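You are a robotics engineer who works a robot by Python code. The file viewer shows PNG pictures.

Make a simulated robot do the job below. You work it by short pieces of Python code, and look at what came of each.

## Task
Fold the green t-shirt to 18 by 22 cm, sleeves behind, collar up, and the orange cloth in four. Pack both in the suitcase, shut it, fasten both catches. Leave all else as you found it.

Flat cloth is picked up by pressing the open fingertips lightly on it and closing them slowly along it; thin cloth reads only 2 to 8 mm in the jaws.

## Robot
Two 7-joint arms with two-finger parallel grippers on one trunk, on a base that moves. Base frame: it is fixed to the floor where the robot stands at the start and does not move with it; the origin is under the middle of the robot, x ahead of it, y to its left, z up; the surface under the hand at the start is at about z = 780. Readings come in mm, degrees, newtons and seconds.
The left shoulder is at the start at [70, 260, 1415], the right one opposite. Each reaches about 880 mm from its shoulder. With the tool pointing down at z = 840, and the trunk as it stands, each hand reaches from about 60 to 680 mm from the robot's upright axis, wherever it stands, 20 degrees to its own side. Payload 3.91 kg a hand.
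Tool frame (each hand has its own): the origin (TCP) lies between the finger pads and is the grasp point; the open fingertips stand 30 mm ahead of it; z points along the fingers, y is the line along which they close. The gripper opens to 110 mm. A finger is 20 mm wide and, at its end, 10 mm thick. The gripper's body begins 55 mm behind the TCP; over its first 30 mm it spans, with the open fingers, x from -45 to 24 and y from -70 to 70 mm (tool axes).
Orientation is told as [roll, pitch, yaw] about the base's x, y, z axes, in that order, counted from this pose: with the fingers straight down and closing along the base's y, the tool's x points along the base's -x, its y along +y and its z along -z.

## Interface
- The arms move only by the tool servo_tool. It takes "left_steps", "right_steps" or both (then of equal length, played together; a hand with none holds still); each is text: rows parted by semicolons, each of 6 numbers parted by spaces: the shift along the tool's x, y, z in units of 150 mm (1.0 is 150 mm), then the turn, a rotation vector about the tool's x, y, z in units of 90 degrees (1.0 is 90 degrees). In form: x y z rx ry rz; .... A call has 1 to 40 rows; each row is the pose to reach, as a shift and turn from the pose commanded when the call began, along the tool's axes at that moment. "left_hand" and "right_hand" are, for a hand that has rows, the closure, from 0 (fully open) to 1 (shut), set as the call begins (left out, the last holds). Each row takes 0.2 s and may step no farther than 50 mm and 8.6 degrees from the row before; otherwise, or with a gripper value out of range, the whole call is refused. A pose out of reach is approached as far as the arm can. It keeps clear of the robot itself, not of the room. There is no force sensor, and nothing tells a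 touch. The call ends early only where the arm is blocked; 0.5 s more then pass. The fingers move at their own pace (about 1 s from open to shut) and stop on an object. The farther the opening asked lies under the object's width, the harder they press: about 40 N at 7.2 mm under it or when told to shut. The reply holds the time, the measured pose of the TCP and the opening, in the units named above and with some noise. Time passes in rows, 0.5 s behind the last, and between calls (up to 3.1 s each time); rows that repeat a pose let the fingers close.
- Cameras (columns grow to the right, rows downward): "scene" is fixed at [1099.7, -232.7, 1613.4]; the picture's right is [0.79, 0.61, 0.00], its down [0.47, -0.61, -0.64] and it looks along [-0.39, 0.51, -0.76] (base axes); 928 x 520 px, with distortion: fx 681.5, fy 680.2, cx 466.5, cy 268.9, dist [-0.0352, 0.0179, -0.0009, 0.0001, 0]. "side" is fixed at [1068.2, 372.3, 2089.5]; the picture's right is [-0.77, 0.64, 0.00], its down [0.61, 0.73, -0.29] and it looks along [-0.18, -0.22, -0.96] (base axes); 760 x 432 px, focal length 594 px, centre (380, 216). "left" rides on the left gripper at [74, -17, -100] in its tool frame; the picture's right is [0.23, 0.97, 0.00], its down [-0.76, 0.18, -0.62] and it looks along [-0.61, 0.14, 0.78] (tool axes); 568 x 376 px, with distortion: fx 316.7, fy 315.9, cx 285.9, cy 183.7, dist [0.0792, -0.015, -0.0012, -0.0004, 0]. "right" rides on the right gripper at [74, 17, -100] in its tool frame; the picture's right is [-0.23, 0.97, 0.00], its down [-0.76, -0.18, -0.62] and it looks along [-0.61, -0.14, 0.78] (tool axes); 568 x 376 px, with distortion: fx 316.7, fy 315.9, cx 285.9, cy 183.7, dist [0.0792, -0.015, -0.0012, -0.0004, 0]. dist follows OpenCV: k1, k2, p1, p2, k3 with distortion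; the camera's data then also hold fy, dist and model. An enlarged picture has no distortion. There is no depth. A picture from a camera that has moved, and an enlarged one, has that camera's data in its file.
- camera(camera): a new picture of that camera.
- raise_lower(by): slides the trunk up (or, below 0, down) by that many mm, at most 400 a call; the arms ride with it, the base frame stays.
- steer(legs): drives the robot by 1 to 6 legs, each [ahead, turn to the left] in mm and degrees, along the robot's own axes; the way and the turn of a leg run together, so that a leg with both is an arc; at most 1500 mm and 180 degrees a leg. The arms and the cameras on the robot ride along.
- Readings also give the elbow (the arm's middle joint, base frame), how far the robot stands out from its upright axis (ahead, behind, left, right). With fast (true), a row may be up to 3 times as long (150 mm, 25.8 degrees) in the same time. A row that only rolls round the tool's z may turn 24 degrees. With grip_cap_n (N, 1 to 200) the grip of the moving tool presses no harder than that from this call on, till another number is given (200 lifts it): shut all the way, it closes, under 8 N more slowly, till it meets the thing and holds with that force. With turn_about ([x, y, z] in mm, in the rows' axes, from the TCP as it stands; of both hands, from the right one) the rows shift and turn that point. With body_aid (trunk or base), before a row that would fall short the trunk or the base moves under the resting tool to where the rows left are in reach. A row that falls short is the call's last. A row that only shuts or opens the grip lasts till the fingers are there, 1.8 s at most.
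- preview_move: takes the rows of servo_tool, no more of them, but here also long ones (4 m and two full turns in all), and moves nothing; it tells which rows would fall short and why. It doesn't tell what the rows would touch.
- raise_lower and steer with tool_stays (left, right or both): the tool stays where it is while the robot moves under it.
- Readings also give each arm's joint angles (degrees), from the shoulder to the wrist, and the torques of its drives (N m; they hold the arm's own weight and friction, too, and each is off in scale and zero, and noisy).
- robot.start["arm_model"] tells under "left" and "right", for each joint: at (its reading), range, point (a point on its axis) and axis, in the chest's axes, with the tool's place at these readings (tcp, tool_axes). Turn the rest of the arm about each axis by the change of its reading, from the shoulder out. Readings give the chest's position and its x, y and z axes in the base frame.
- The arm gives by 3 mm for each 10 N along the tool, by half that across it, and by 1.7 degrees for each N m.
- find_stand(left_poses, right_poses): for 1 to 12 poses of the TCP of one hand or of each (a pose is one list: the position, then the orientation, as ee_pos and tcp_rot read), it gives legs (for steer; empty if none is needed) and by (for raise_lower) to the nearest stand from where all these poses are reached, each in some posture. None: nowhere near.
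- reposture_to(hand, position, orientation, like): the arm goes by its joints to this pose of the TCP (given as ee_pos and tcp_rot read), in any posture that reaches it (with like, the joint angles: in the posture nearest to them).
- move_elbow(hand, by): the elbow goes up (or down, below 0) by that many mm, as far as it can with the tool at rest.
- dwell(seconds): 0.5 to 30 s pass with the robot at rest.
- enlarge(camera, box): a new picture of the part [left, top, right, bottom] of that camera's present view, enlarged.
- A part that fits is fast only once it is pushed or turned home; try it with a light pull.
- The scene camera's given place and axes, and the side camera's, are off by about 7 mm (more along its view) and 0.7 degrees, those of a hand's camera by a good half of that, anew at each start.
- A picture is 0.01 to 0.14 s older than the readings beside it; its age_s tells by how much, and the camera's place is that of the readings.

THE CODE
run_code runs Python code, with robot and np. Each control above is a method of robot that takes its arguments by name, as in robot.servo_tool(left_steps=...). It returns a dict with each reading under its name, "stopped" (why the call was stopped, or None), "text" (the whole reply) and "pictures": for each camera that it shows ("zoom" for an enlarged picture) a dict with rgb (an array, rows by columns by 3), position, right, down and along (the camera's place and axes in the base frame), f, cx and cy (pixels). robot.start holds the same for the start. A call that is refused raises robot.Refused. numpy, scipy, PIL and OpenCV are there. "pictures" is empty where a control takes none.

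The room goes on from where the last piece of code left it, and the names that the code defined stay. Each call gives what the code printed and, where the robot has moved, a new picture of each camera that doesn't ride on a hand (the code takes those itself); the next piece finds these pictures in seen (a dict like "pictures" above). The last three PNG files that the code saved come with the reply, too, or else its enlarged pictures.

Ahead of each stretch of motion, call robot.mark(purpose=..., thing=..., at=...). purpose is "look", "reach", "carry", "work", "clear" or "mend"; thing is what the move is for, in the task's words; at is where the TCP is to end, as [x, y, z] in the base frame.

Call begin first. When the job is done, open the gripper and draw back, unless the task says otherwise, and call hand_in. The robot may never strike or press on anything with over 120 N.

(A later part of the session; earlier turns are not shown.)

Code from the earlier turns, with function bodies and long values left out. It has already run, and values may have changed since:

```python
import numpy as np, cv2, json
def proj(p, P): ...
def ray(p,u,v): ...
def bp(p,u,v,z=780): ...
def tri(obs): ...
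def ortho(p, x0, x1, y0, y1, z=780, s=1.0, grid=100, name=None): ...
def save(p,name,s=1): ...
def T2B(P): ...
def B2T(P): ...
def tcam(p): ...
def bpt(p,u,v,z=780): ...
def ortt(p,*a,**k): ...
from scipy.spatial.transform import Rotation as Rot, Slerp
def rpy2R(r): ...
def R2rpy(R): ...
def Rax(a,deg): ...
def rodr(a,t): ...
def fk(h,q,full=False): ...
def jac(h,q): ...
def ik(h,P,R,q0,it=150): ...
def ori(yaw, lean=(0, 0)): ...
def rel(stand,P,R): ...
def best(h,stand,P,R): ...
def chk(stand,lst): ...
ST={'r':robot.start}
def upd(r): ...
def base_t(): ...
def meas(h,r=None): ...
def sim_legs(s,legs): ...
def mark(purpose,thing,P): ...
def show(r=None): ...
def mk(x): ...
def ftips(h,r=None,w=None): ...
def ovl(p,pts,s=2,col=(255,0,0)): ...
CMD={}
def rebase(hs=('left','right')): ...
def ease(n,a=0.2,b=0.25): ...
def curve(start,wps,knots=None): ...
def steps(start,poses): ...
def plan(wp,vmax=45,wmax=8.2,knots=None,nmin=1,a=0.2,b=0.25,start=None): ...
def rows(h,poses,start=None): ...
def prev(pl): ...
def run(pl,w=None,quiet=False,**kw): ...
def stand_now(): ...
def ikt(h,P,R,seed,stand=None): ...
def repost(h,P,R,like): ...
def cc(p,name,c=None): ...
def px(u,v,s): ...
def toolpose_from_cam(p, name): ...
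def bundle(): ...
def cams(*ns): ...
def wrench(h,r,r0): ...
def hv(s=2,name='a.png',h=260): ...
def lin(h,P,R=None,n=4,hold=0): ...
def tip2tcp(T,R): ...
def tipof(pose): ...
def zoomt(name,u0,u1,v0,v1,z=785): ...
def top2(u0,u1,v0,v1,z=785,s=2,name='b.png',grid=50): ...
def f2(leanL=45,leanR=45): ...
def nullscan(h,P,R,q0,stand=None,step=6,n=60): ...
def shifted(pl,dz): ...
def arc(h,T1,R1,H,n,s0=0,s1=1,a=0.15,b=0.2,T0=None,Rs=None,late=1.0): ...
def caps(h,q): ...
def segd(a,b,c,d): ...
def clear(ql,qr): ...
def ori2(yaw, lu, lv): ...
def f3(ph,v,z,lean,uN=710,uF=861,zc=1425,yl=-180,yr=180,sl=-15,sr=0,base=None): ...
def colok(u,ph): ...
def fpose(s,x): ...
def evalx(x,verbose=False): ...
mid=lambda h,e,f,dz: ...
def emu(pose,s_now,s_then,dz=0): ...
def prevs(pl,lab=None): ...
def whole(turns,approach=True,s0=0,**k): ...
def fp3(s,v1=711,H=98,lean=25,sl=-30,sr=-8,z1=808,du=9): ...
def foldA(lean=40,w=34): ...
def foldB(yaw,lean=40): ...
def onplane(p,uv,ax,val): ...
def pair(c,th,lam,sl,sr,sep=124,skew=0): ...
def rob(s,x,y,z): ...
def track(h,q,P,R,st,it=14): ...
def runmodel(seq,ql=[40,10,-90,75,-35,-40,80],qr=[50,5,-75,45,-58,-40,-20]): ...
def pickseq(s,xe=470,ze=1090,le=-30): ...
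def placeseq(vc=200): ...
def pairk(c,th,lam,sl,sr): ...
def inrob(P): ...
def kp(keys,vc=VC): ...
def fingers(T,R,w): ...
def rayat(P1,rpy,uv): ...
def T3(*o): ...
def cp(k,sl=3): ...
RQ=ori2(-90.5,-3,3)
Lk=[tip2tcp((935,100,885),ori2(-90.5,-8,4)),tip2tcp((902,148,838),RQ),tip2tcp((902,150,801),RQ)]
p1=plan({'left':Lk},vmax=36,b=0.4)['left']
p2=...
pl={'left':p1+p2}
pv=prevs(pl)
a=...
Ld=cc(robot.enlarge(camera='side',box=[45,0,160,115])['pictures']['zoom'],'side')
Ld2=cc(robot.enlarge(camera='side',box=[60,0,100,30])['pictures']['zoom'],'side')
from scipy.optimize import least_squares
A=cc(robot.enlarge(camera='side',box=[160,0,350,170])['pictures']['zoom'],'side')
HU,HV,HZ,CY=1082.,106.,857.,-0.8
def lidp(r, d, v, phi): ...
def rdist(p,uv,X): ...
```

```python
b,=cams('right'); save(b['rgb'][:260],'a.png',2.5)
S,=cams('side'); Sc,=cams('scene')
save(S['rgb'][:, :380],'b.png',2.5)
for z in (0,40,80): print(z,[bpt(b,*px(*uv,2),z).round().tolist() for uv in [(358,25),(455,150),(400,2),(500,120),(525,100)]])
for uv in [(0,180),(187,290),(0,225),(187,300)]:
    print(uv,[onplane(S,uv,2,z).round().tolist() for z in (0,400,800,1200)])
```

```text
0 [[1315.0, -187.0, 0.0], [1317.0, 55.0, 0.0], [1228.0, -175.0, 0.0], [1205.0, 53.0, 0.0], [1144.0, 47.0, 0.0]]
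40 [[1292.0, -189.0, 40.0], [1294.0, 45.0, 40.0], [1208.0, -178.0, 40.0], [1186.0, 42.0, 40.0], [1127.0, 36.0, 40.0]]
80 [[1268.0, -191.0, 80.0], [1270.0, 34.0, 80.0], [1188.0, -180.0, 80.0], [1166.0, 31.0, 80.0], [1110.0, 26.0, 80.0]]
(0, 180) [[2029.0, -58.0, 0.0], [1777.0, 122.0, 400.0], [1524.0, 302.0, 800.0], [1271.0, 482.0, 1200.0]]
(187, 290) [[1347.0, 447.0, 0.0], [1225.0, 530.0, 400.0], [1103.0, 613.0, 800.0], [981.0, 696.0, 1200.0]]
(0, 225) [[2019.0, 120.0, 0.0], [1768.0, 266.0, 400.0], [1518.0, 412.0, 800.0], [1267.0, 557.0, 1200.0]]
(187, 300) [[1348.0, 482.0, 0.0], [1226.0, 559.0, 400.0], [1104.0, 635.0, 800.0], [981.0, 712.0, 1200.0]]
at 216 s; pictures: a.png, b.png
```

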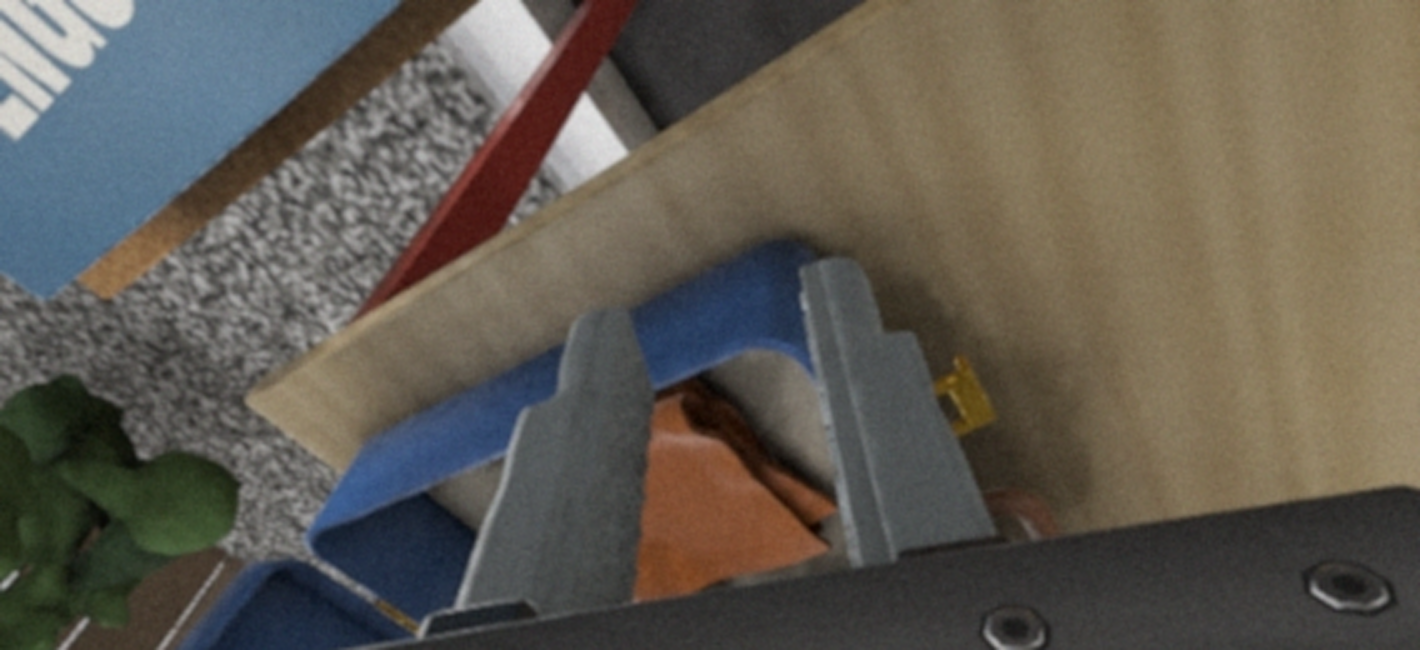

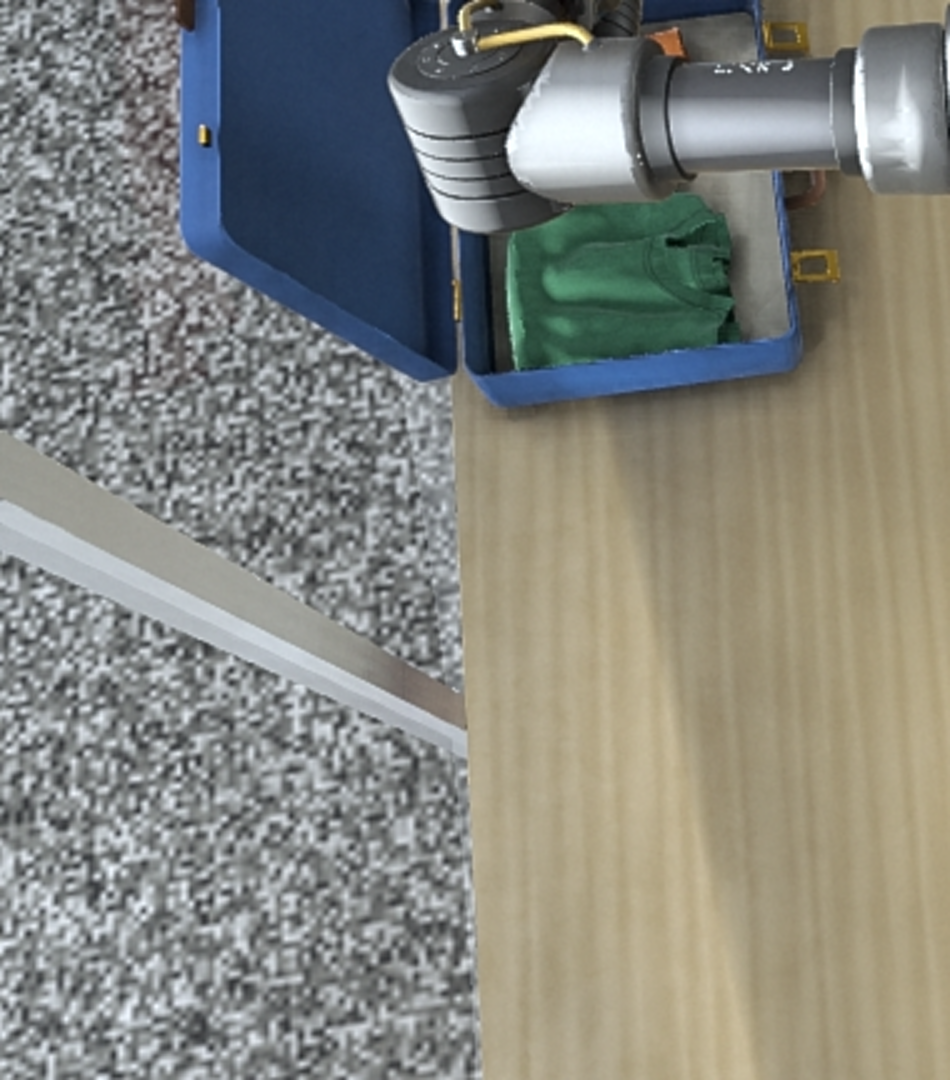

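```python
P,R=meas('right'); q=tcam(b)
def rayR(P1,rpy,uv):
    R1=rpy2R(rpy); M=R1@R.T
    return np.array(P1)+M@(q['position']-P), M@ray(q,*uv)
Sq=tcam(S)
def vat(p,d,us): return [round(p[1]+d[1]/d[0]*(u-p[0])) for u in us]
us=(1150,1200,1250,1300,1350)
print('side')
for nm,uv in (('beige top',(0,432)),('beige/white',(0,500)),('white/grey',(0,522)),('bottom',(0,562))):
    print(nm,vat(Sq['position'],ray(Sq,*px(*uv,2.5)),us))
print('R first stop')
for nm,uv in (('left',(245,1277)),('mid',(300,1270)),('right',(347,1258))):
    p_,d=rayR((779,124.5,1113.8),(-30.7,-12.8,96.8),px(uv[0],uv[1]-752,2)); print(nm,vat(p_,d,us))
print('R third stop')
for nm,uv in (('left',(233,1038)),('mid',(275,1038)),('right',(312,1025))):
    p_,d=rayR((775.2,124.5,1029.7),(-14.6,-14.4,93.1),px(uv[0],uv[1]-520,2)); print(nm,vat(p_,d,us))
# sill seen earlier from the shirt-folding place: right hand at (1122.1,351.2,1113.6) base
Pb=B2T(np.array([1122.1,351.2,1113.6]))
for uv in [(0,762),(0,812),(0,850),(0,895),(305,522),(420,522)]:
    p_,d=rayR(Pb,(-30.8,-13.2,103.1+32),px(uv[0],uv[1]-520,2)); print(uv,vat(p_,d,us))
```

```text
side
beige top [558, 522, 485, 448, 412]
beige/white [593, 561, 528, 495, 463]
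white/grey [605, 573, 542, 510, 479]
bottom [625, 596, 567, 538, 508]
R first stop
left [451, 500, 550, 599, 649]
mid [498, 553, 608, 663, 718]
right [541, 601, 661, 722, 782]
R third stop
left [444, 495, 546, 596, 647]
mid [487, 543, 599, 655, 710]
right [524, 584, 645, 705, 765]
(0, 762) [1410, 1495, 1581, 1666, 1751]
(0, 812) [1464, 1556, 1648, 1741, 1833]
(0, 850) [1509, 1608, 1707, 1805, 1904]
(0, 895) [1570, 1677, 1784, 1891, 1998]
(305, 522) [1426, 1514, 1601, 1688, 1776]
(420, 522) [1620, 1734, 1848, 1961, 2075]
at 216 s; pictures: none, as the robot has not moved
```

```python
HU,HV,HZ,CY=1083.,106.,857.,-0.8
VL=204.
def lidax(phi):
    Z=Rax([0,0,1],CY); c,s_=np.cos(np.radians(phi)),np.sin(np.radians(phi))
    return Z@[-c,0,s_],Z@[s_,0,c],Z@[0,1.,0]
def cage(phi,r,th,dv=0,dd=0,tw=0):
    er,ed,ev=lidax(phi); c,s_=np.cos(np.radians(th)),np.sin(np.radians(th))
    bk=c*ev-s_*ed; n=s_*ev+c*ed
    R=np.column_stack([np.cross(n,-bk),n,-bk])
    if tw: R=Rax(n,tw)@R
    return lidp(r,19+dd,VL+dv,phi),R
s=stand_now(); r=ST['r']
for th0,tw in ((35,0),(35,-20),(35,20)):
    st=cage(105,172,th0,tw=tw); pre=(st[0]-st[1][:,2]*70,st[1])
    via=tip2tcp((960,300,1000),Slerp([0,1],Rot.from_matrix([CMD['left'][1],st[1]]))(0.55).as_matrix())
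    K=[via,pre,st]+[cage(p_,r_,t_,tw=tw*f) for p_,r_,t_,f in ((95,200,27,1),(80,235,15,.8),(65,250,3,.6),(45,250,-10,.4),(25,250,-22,.2),(5,250,-30,0))]
    print(th0,tw,st[1][:,2].round(2),prevs({'left':K}))
    runmodel([(i,{'left':k,'right':CMD['right']},s) for i,k in enumerate(K)],r['left_joint angles'],r['right_joint angles'])
```

```text
35 0 [ 0.54 -0.83 -0.15] ok
0 [  73.   71. -105.  118.  -16.  -10.   72.] 25 [  92.   37. -117.  122.  -59.  -20.   79.] 22 (416, 'up', 'up')
1 [ 52.  62. -95.  80.  28.  20.  88.] 25 [  92.   37. -118.  122.  -58.  -20.   79.] 22 (416, 'up', 'up')
2 [ 54.  53. -92.  71.  24.  19.  88.] 25 [  92.   37. -118.  122.  -58.  -20.   79.] 22 (416, 'up', 'up')
3 [ 53.  56. -91.  75.  27.  27.  81.] 25 [  92.   37. -118.  122.  -58.  -20.   79.] 22 (416, 'up', 'up')
4 [ 54.  61. -92.  83.  30.  38.  67.] 25 [  92.   37. -118.  122.  -58.  -20.   79.] 22 (416, 'up', 'up')
5 [ 57.  65. -97.  90.  26.  46.  47.] 25 [  92.   37. -118.  122.  -58.  -20.   79.] 22 (416, 'up', 'up')
6 [  60.   68. -105.   97.   13.   47.   13.] 25 [  92.   37. -118.  122.  -58.  -20.   79.] 22 (416, 'up', 'up')
7 [  58.   68. -107.  103.   -1.   35.  -19.] 25 [  92.   37. -118.  122.  -58.  -20.   79.] 22 (416, 'up', 'up')
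8 [  48.   64. -106.  103.    1.   19.  -43.] 25 [  92.   37. -118.  122.  -58.  -20.   79.] 22 (416, 'up', 'up')
35 -20 [ 0.6  -0.78  0.19] ok
0 [  64.   73. -106.  116.    2.   -5.   62.] 25 [  92.   37. -117.  122.  -59.  -20.   79.] 22 (416, 'up', 'up')
1 [ 34.  49. -79.  63.  51.  31.  92.] 25 [  92.   37. -118.  122.  -58.  -20.   79.] 22 (416, 'up', 'up')
2 [ 39.  43. -75.  58.  42.  31.  89.] 25 [  92.   37. -118.  122.  -58.  -20.   79.] 22 (416, 'up', 'up')
3 [ 37.  44. -70.  60.  43.  43.  84.] 25 [  92.   37. -118.  122.  -58.  -20.   79.] 22 (416, 'up', 'up')
4 [ 39.  51. -74.  70.  41.  53.  73.] 25 [  92.   37. -118.  122.  -58.  -20.   79.] 22 (416, 'up', 'up')
5 [ 46.  59. -86.  80.  37.  59.  55.] 25 [  92.   37. -118.  122.  -58.  -20.   79.] 22 (416, 'up', 'up')
6 [  59.   64. -107.   91.   20.   57.   18.] 25 [  92.   37. -118.  122.  -58.  -20.   79.] 22 (416, 'up', 'up')
7 [  61.   66. -110.  100.   -0.   40.  -18.] 25 [  92.   37. -118.  122.  -58.  -20.   79.] 22 (416, 'up', 'up')
8 [  49.   64. -107.  103.    2.   19.  -43.] 25 [  92.   37. -118.  122.  -58.  -20.   79.] 22 (416, 'up', 'up')
35 20 [ 0.42 -0.78 -0.47] ok
0 [  82.   66. -106.  117.  -34.  -10.   83.] 25 [  92.   37. -117.  122.  -59.  -20.   79.] 22 (416, 'up', 'up')
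1 [ 69.  66. -97.  86.  -6.  17.  87.] 25 [  92.   37. -118.  122.  -58.  -20.   79.] 22 (416, 'up', 'up')
2 [ 66.  55. -95.  76.  -5.  16.  87.] 25 [  92.   37. -118.  122.  -58.  -20.   79.] 22 (416, 'up', 'up')
3 [ 66.  60. -94.  83.  -1.  19.  77.] 25 [  92.   37. -118.  122.  -58.  -20.   79.] 22 (416, 'up', 'up')
4 [ 63.  66. -93.  93.   7.  25.  60.] 25 [  92.   37. -118.  122.  -58.  -20.   79.] 22 (416, 'up', 'up')
5 [ 61.  70. -95.  99.   9.  33.  40.] 25 [  92.   37. -118.  122.  -58.  -20.   79.] 22 (416, 'up', 'up')
6 [  58.   71. -100.  104.    5.   36.   10.] 25 [  92.   37. -118.  122.  -58.  -20.   79.] 22 (416, 'up', 'up')
7 [  55.   69. -103.  106.   -2.   29.  -19.] 25 [  92.   37. -118.  122.  -58.  -20.   79.] 22 (416, 'up', 'up')
8 [  46.   64. -103.  103.   -0.   19.  -44.] 25 [  92.   37. -118.  122.  -58.  -20.   79.] 22 (416, 'up', 'up')
at 216 s; pictures: scene, side
```

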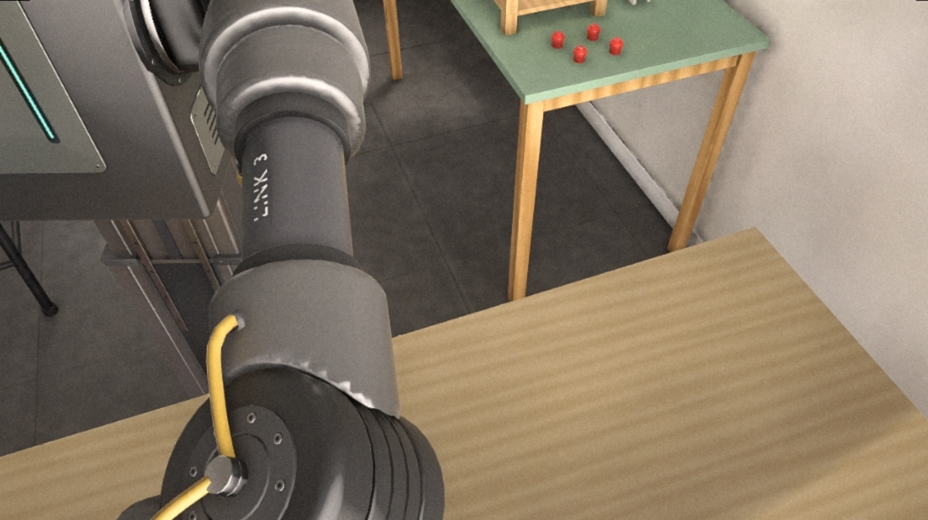

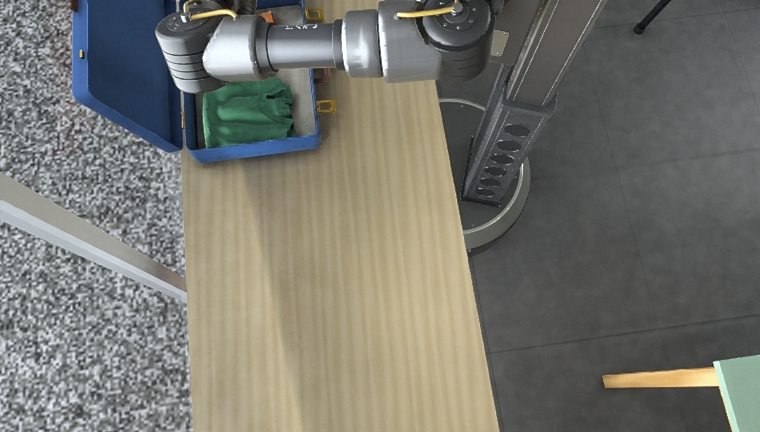

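```python
st=cage(105,172,35); pre=(st[0]-st[1][:,2]*72,st[1])
via=tip2tcp((985,300,985),Slerp([0,1],Rot.from_matrix([CMD['left'][1],st[1]]))(0.62).as_matrix())
pl=plan({'left':[via,pre]})
pv=prevs(pl); print(pv,len(pl['left']),pre[0].round(),tipof(pre).round())
print([tipof(p).round().tolist() for p in pl['left']])
if pv=='ok':
    mark('reach','suitcase lid',st[0])
    run(pl,w={'left':58},grip_cap_n=20)
    a,=cams('left'); save(a['rgb'][:280],'a.png',2.5)
    A=cc(robot.enlarge(camera='side',box=[160,0,350,170])['pictures']['zoom'],'side'); save(A['rgb'],'c.png',2)
    save(ortt(A,770,1100,-110,330,z=802,s=2.5,grid=25),'b.png')
```

```text
ok 14 [1110.  369. 1029.] [1126.  344. 1024.]
[[903.0, 155.0, 901.0], [905.0, 175.0, 911.0], [912.0, 200.0, 924.0], [922.0, 226.0, 938.0], [936.0, 249.0, 951.0], [951.0, 269.0, 963.0], [968.0, 286.0, 975.0], [985.0, 300.0, 985.0], [1007.0, 312.0, 995.0], [1035.0, 324.0, 1004.0], [1066.0, 333.0, 1012.0], [1094.0, 339.0, 1018.0], [1114.0, 342.0, 1022.0], [1126.0, 344.0, 1024.0]]
t 219.5 stopped None base [390.  195.1 -19.7] chest z 1355.1
  left [1108.9  367.4 1029.9] rpy [-55.1 -74.8  -0.9] w 57.8 q [56, 63, -101, 81, 31, 19, 90] elb [ 806.  665. 1237.]
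  right [ 734.9 -170.1  994. ] rpy [-9.7 -6.1 70.8] w 30.4 q [89, 39, -112, 121, -63, -21, 78] elb [ 587. -381. 1336.]
   err left [-0.7 -1.3  1. ] tq [13.73, 11.23, 6.4, 1.6, 1.95, -0.01, -0.17]
at 220 s; pictures: scene, side, a.png, c.png, b.png
```

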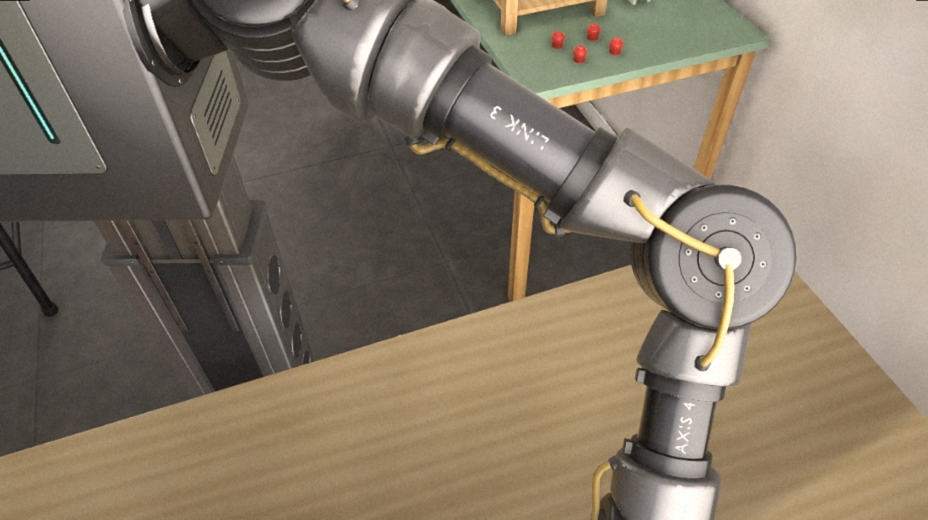

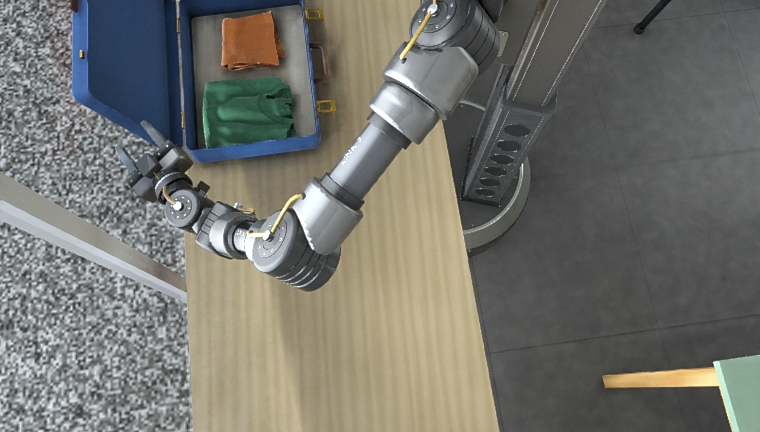

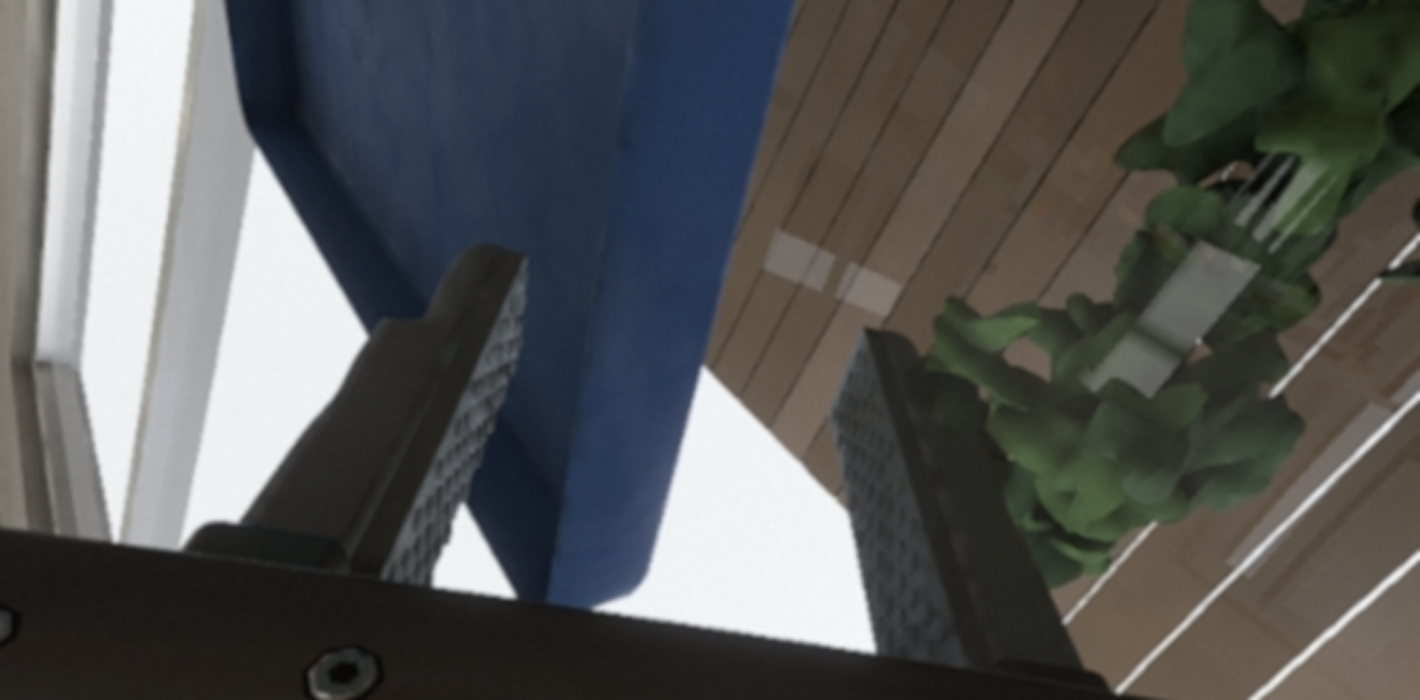

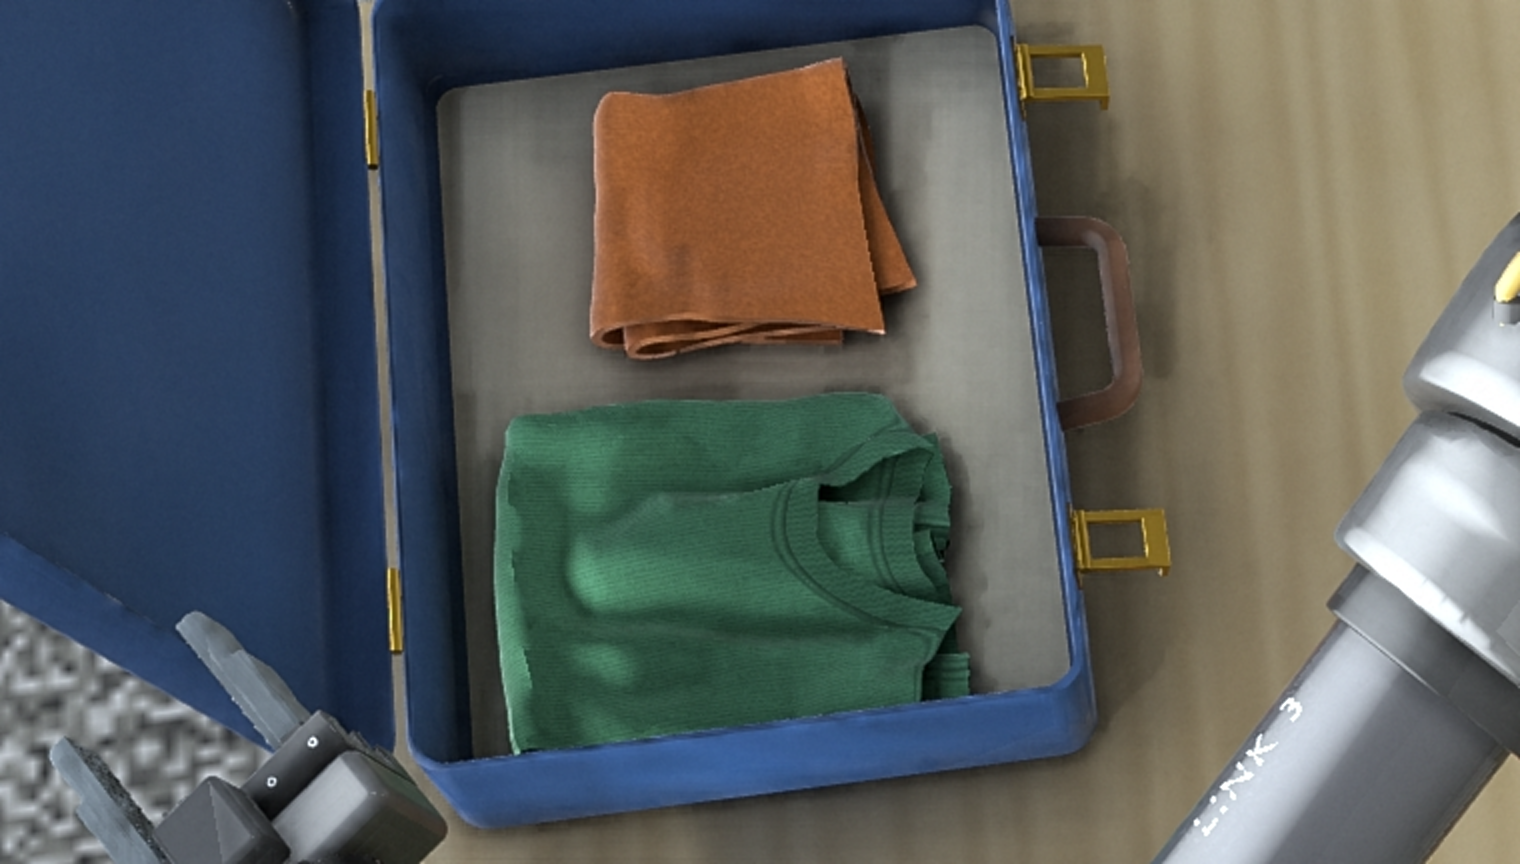

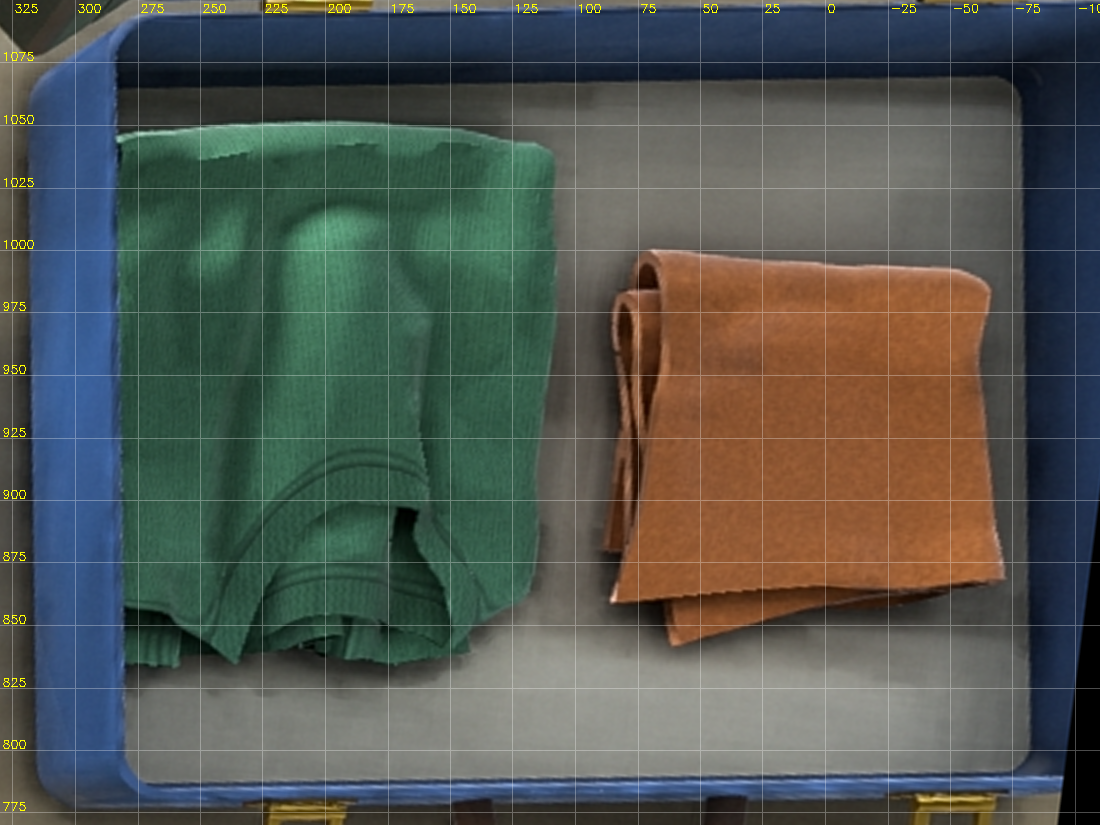

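```python
def pj(p,X):
    return np.array(proj(p,T2B(np.array(X,float)))).ravel()
im=cv2.resize(a['rgb'][:280],None,fx=2.5,fy=2.5,interpolation=cv2.INTER_CUBIC).copy()
for rr in range(110,290,10):
    for d_,v_,col in ((0,204,(255,0,0)),(36,202,(255,255,0)),(0,-204,(0,255,0))):
        q_=pj(a,lidp(rr,d_,v_,105))[:2]; cv2.circle(im,tuple(((q_+.5)*2.5-.5).round().astype(int).tolist()),2,col,-1)
for vv in range(-190,200,20):
    q_=pj(a,lidp(303,0,vv,105))[:2]; cv2.circle(im,tuple(((q_+.5)*2.5-.5).round().astype(int).tolist()),2,(0,255,255),-1)
save(im,'a.png')
```

```text
at 220 s; pictures: a.png
```

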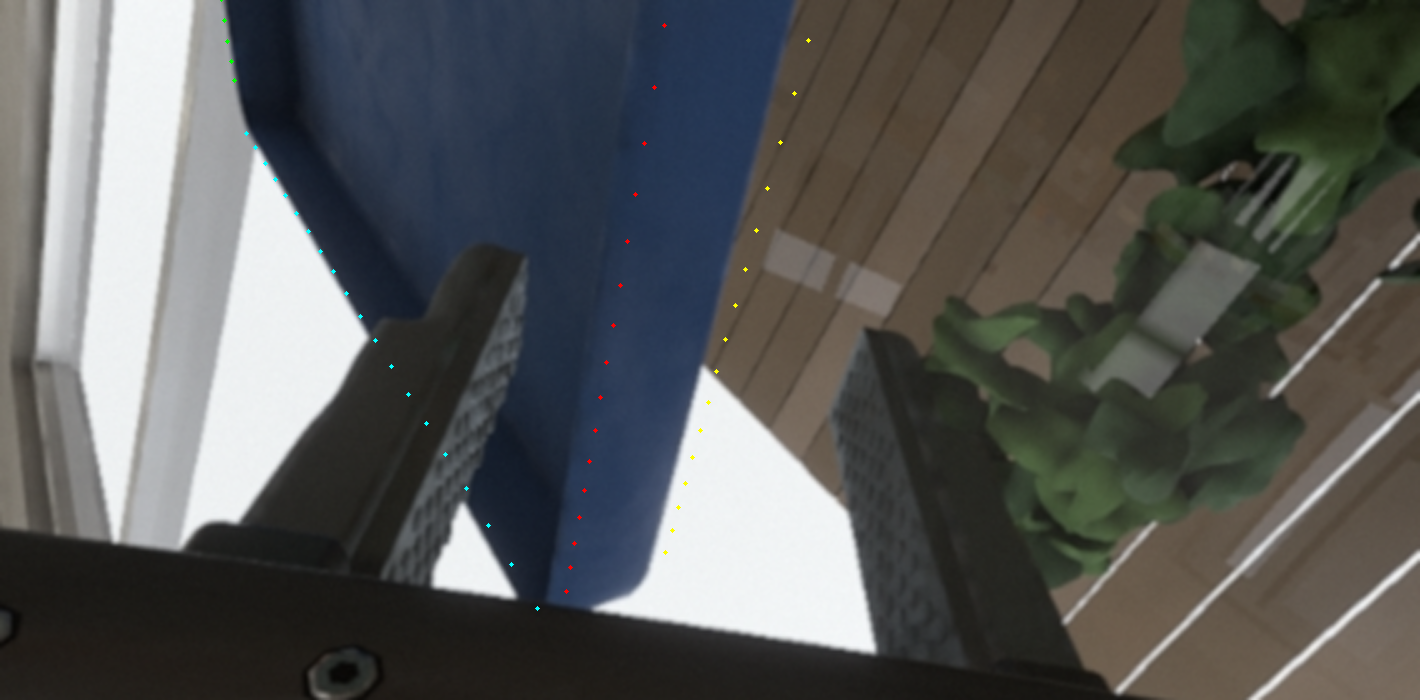

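```python
def lp(phi):
    r_=np.interp(phi,[0,62,80,95,105],[250,250,222,182,172]); t_=np.interp(phi,[0,5,25,45,65,80,95,105],[-30,-30,-21,-9,5,18,30,35])
    return cage(phi,r_,t_,dv=-2,dd=np.interp(phi,[90,105],[0,-3]))
p1=plan({'left':[lp(105)]},vmax=22,b=0.3)['left']
ph=105-(105-58)*ease(11,0.3,0.25)
p2=[lp(x) for x in ph]
pl={'left':p1+p2}
print('far finger u',max((p[0]+p[1]@[sx,39,30])[0] for p in pl['left'] for sx in (-10,10)), steps(CMD['left'],pl['left']))
pv=prevs(pl); print(pv,len(pl['left']))
if pv=='ok':
    run({'left':p1},quiet=True)
    a,=cams('left'); save(a['rgb'][:280],'c.png',2)
    mark('work','suitcase lid',lp(3)[0])
    run({'left':p2})
    a,=cams('left'); save(a['rgb'][:280],'a.png',2.5)
```

```text
far finger u 1195.8180592384342 (np.float64(25.24809581368468), np.float64(7.110932756747625))
ok 16
t 224.1 stopped None base [390.  195.1 -19.7] chest z 1355.0
  left [ 968.   309.1 1079.3] rpy [ 89.9 -58.  179.3] w 57.9 q [67, 64, -116, 93, 35, 44, 41] elb [ 812.  671. 1268.]
  right [ 734.6 -170.   994.1] rpy [-9.7 -6.1 70.8] w 30.4 q [89, 39, -112, 121, -63, -21, 78] elb [ 587. -381. 1336.]
   err left [-1.5 -0.5  0.2] tq [13.04, 8.38, 6.47, 2.08, 1.86, 0.22, -0.16]
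at 224 s; pictures: scene, side, c.png, a.png
```

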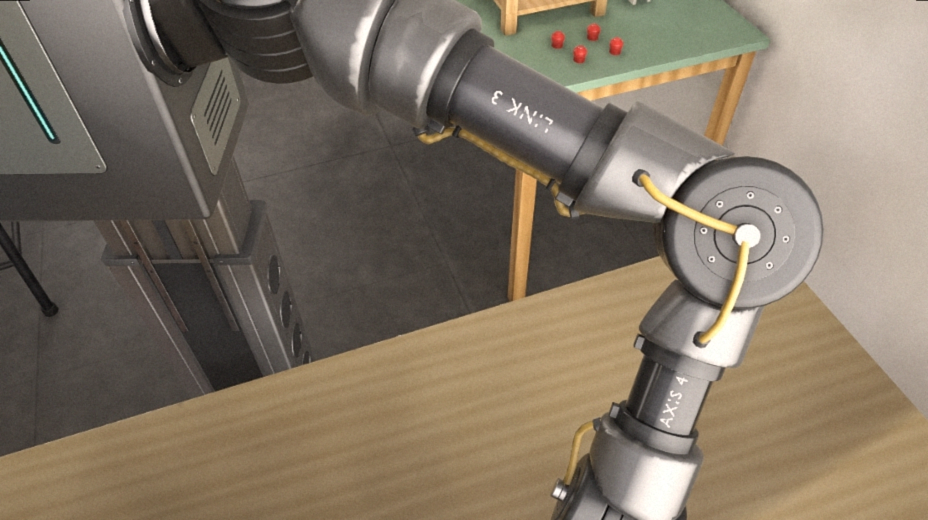

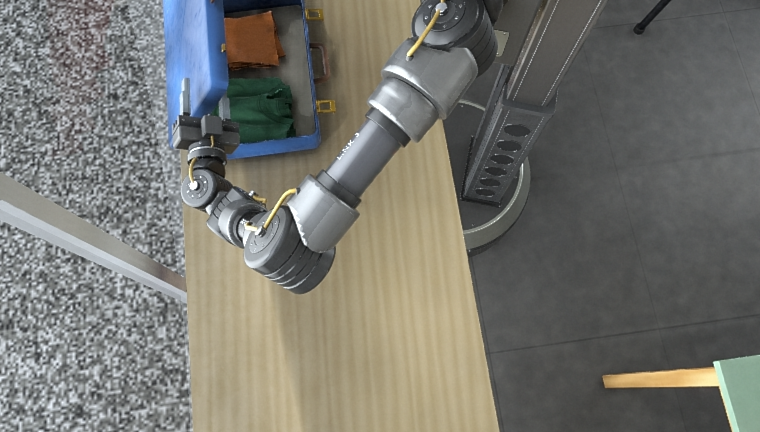

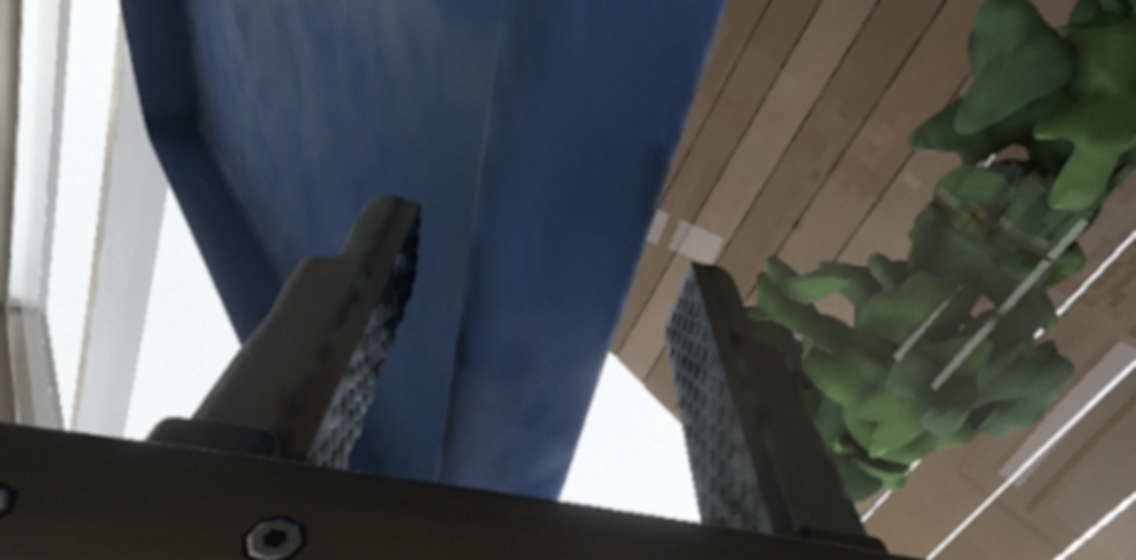

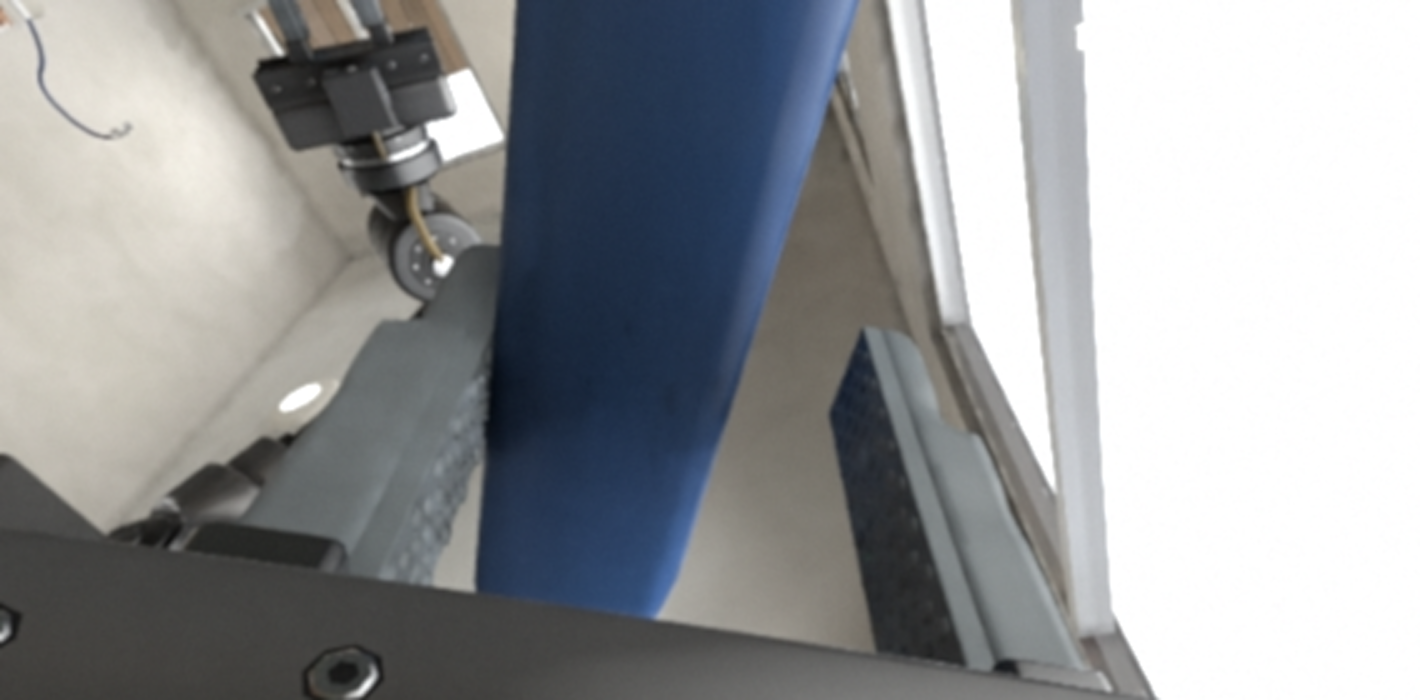

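```python
W=68.
def sup(phi,th,s_l,w=W,r_=250):
    P,R=cage(phi,r_,th); Ci=lidp(r_,0,203,phi)
    return Ci+R[:,1]*w/2-R[:,2]*(30-s_l),R
ph=55.7-(55.7-6.5)*ease(11,0.25,0.35)
p2=[sup(x,np.interp(x,[6.5,12,55.7],[-30,-28,0]),np.interp(x,[6.5,55.7],[20,31]),w=np.interp(x,[45,55.7],[W,58])) for x in ph]
pl={'left':p2}
print(steps(CMD['left'],p2),(p2[0][0]-CMD['left'][0]).round(1))
pv=prevs(pl); print(pv,len(pl['left']))
if pv=='ok':
    run(pl,w={'left':W})
    a,b=hv()
    A=cc(robot.enlarge(camera='side',box=[160,0,350,170])['pictures']['zoom'],'side'); save(A['rgb'],'c.png',2)
```

```text
(np.float64(25.50299955680016), np.float64(6.875629987963522)) [-9.2 -0.2 -3.8]
ok 11
t 226.7 stopped None base [390.  195.1 -19.7] chest z 1355.1
  left [840.1 303.2 919.3] rpy [ 59.7  -6.4 179.2] w 68.1 q [62, 63, -122, 107, 8, 16, -37] elb [ 809.  667. 1248.]
  right [ 734.8 -169.8  994.3] rpy [-9.7 -6.1 70.8] w 30.4 q [89, 39, -112, 121, -63, -21, 78] elb [ 587. -381. 1336.]
   err left [-1.1 -0.9 -0.2] tq [11.19, 7.91, 4.95, 4.34, 1.58, 0.54, -0.06]
at 227 s; pictures: scene, side, a.png, c.png
```

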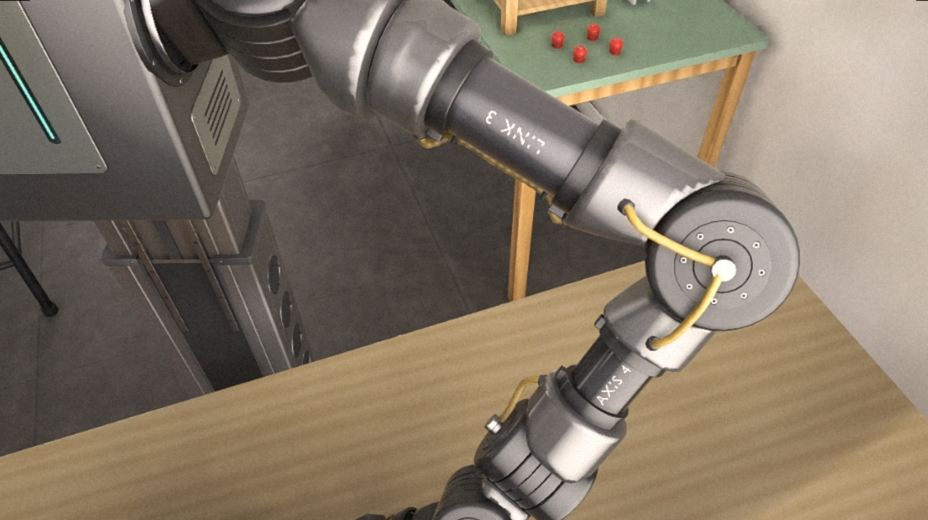

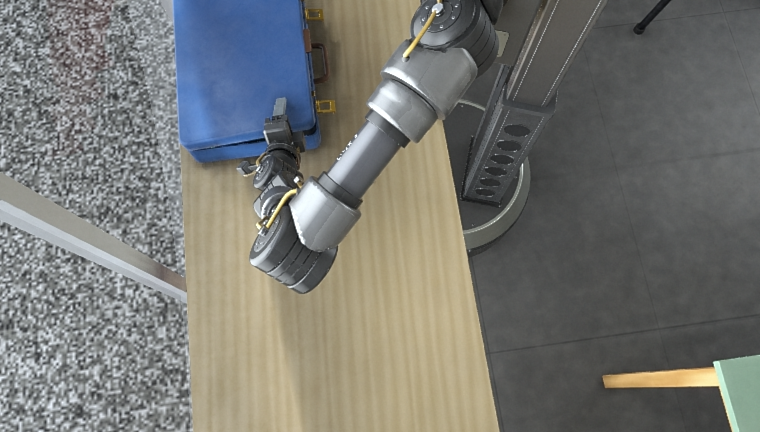

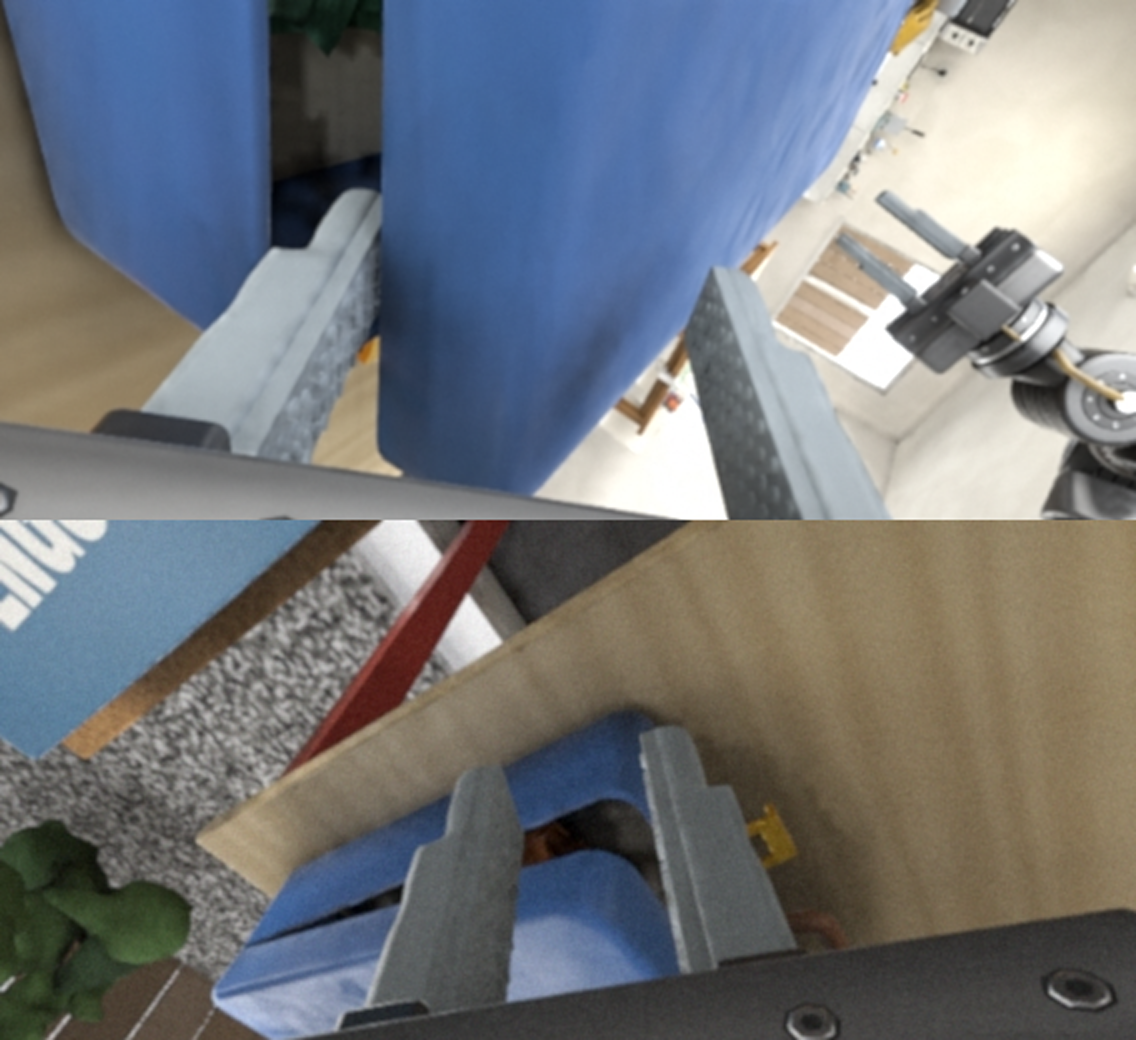

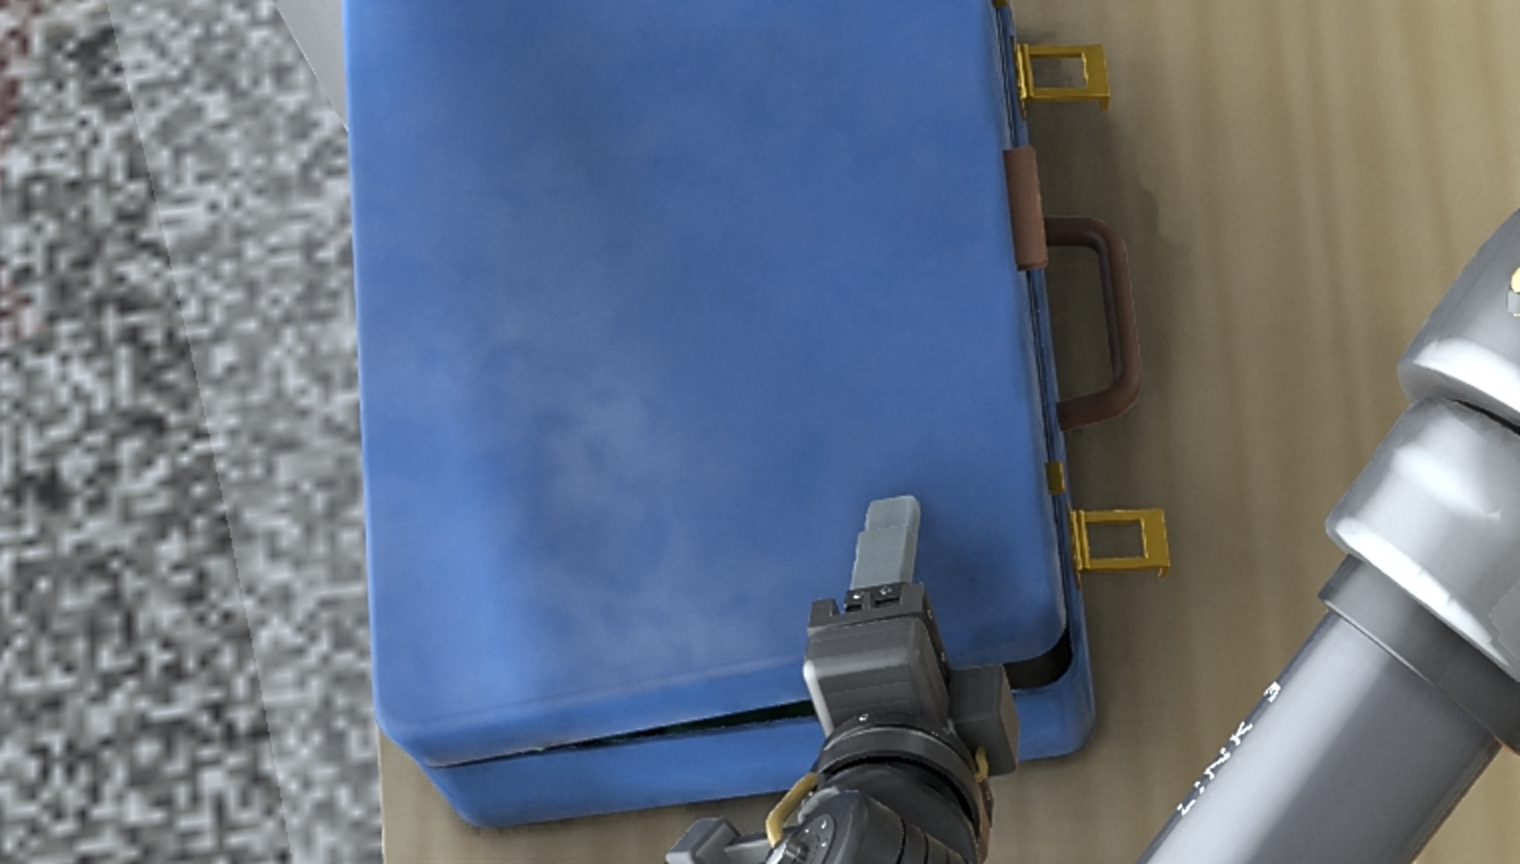

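```python
P,R=meas('left'); w=ST['r']['left_width']; q=tcam(a)
n=R[:,1]; F0=P-n*w/2
d=ray(q,*px(381,290,2)); t=((F0-q['position'])@n)/(d@n); X=q['position']+t*d
print('lid corner on pad',X.round(1),'tool',(R.T@(X-P)).round(1))
for v_ in (304,307,310,313):
    print(v_,'lid edge',onplane(a,px(381,290,2),1,v_),onplane(a,px(383,10,2),1,v_),'case rim',onplane(a,px(271,230,2),1,v_),onplane(a,px(268,10,2),1,v_),'bottom',onplane(a,px(58,210,2),1,v_))
print('E',(F0+R[:,2]*30).round(1))
```

```text
lid corner on pad [837.7 312.6 885.5] tool [  1.2 -34.    9. ]
304 lid edge [828.9 304.  878.6] [881.8 304.  871.4] case rim [824.6 304.  846.8] [870.8 304.  846.5] bottom [780.3 304.  764.9]
307 lid edge [832. 307. 881.] [883.  307.  874.1] case rim [827.8 307.  850.2] [872.4 307.  850. ] bottom [785.  307.  771.1]
310 lid edge [835.  310.  883.4] [884.3 310.  876.7] case rim [831.  310.  853.7] [874.1 310.  853.4] bottom [789.7 310.  777.3]
313 lid edge [838.1 313.  885.7] [885.5 313.  879.3] case rim [834.2 313.  857.1] [875.7 313.  856.9] bottom [794.4 313.  783.6]
E [835.  294.5 875. ]
at 227 s; pictures: none, as the robot has not moved
```

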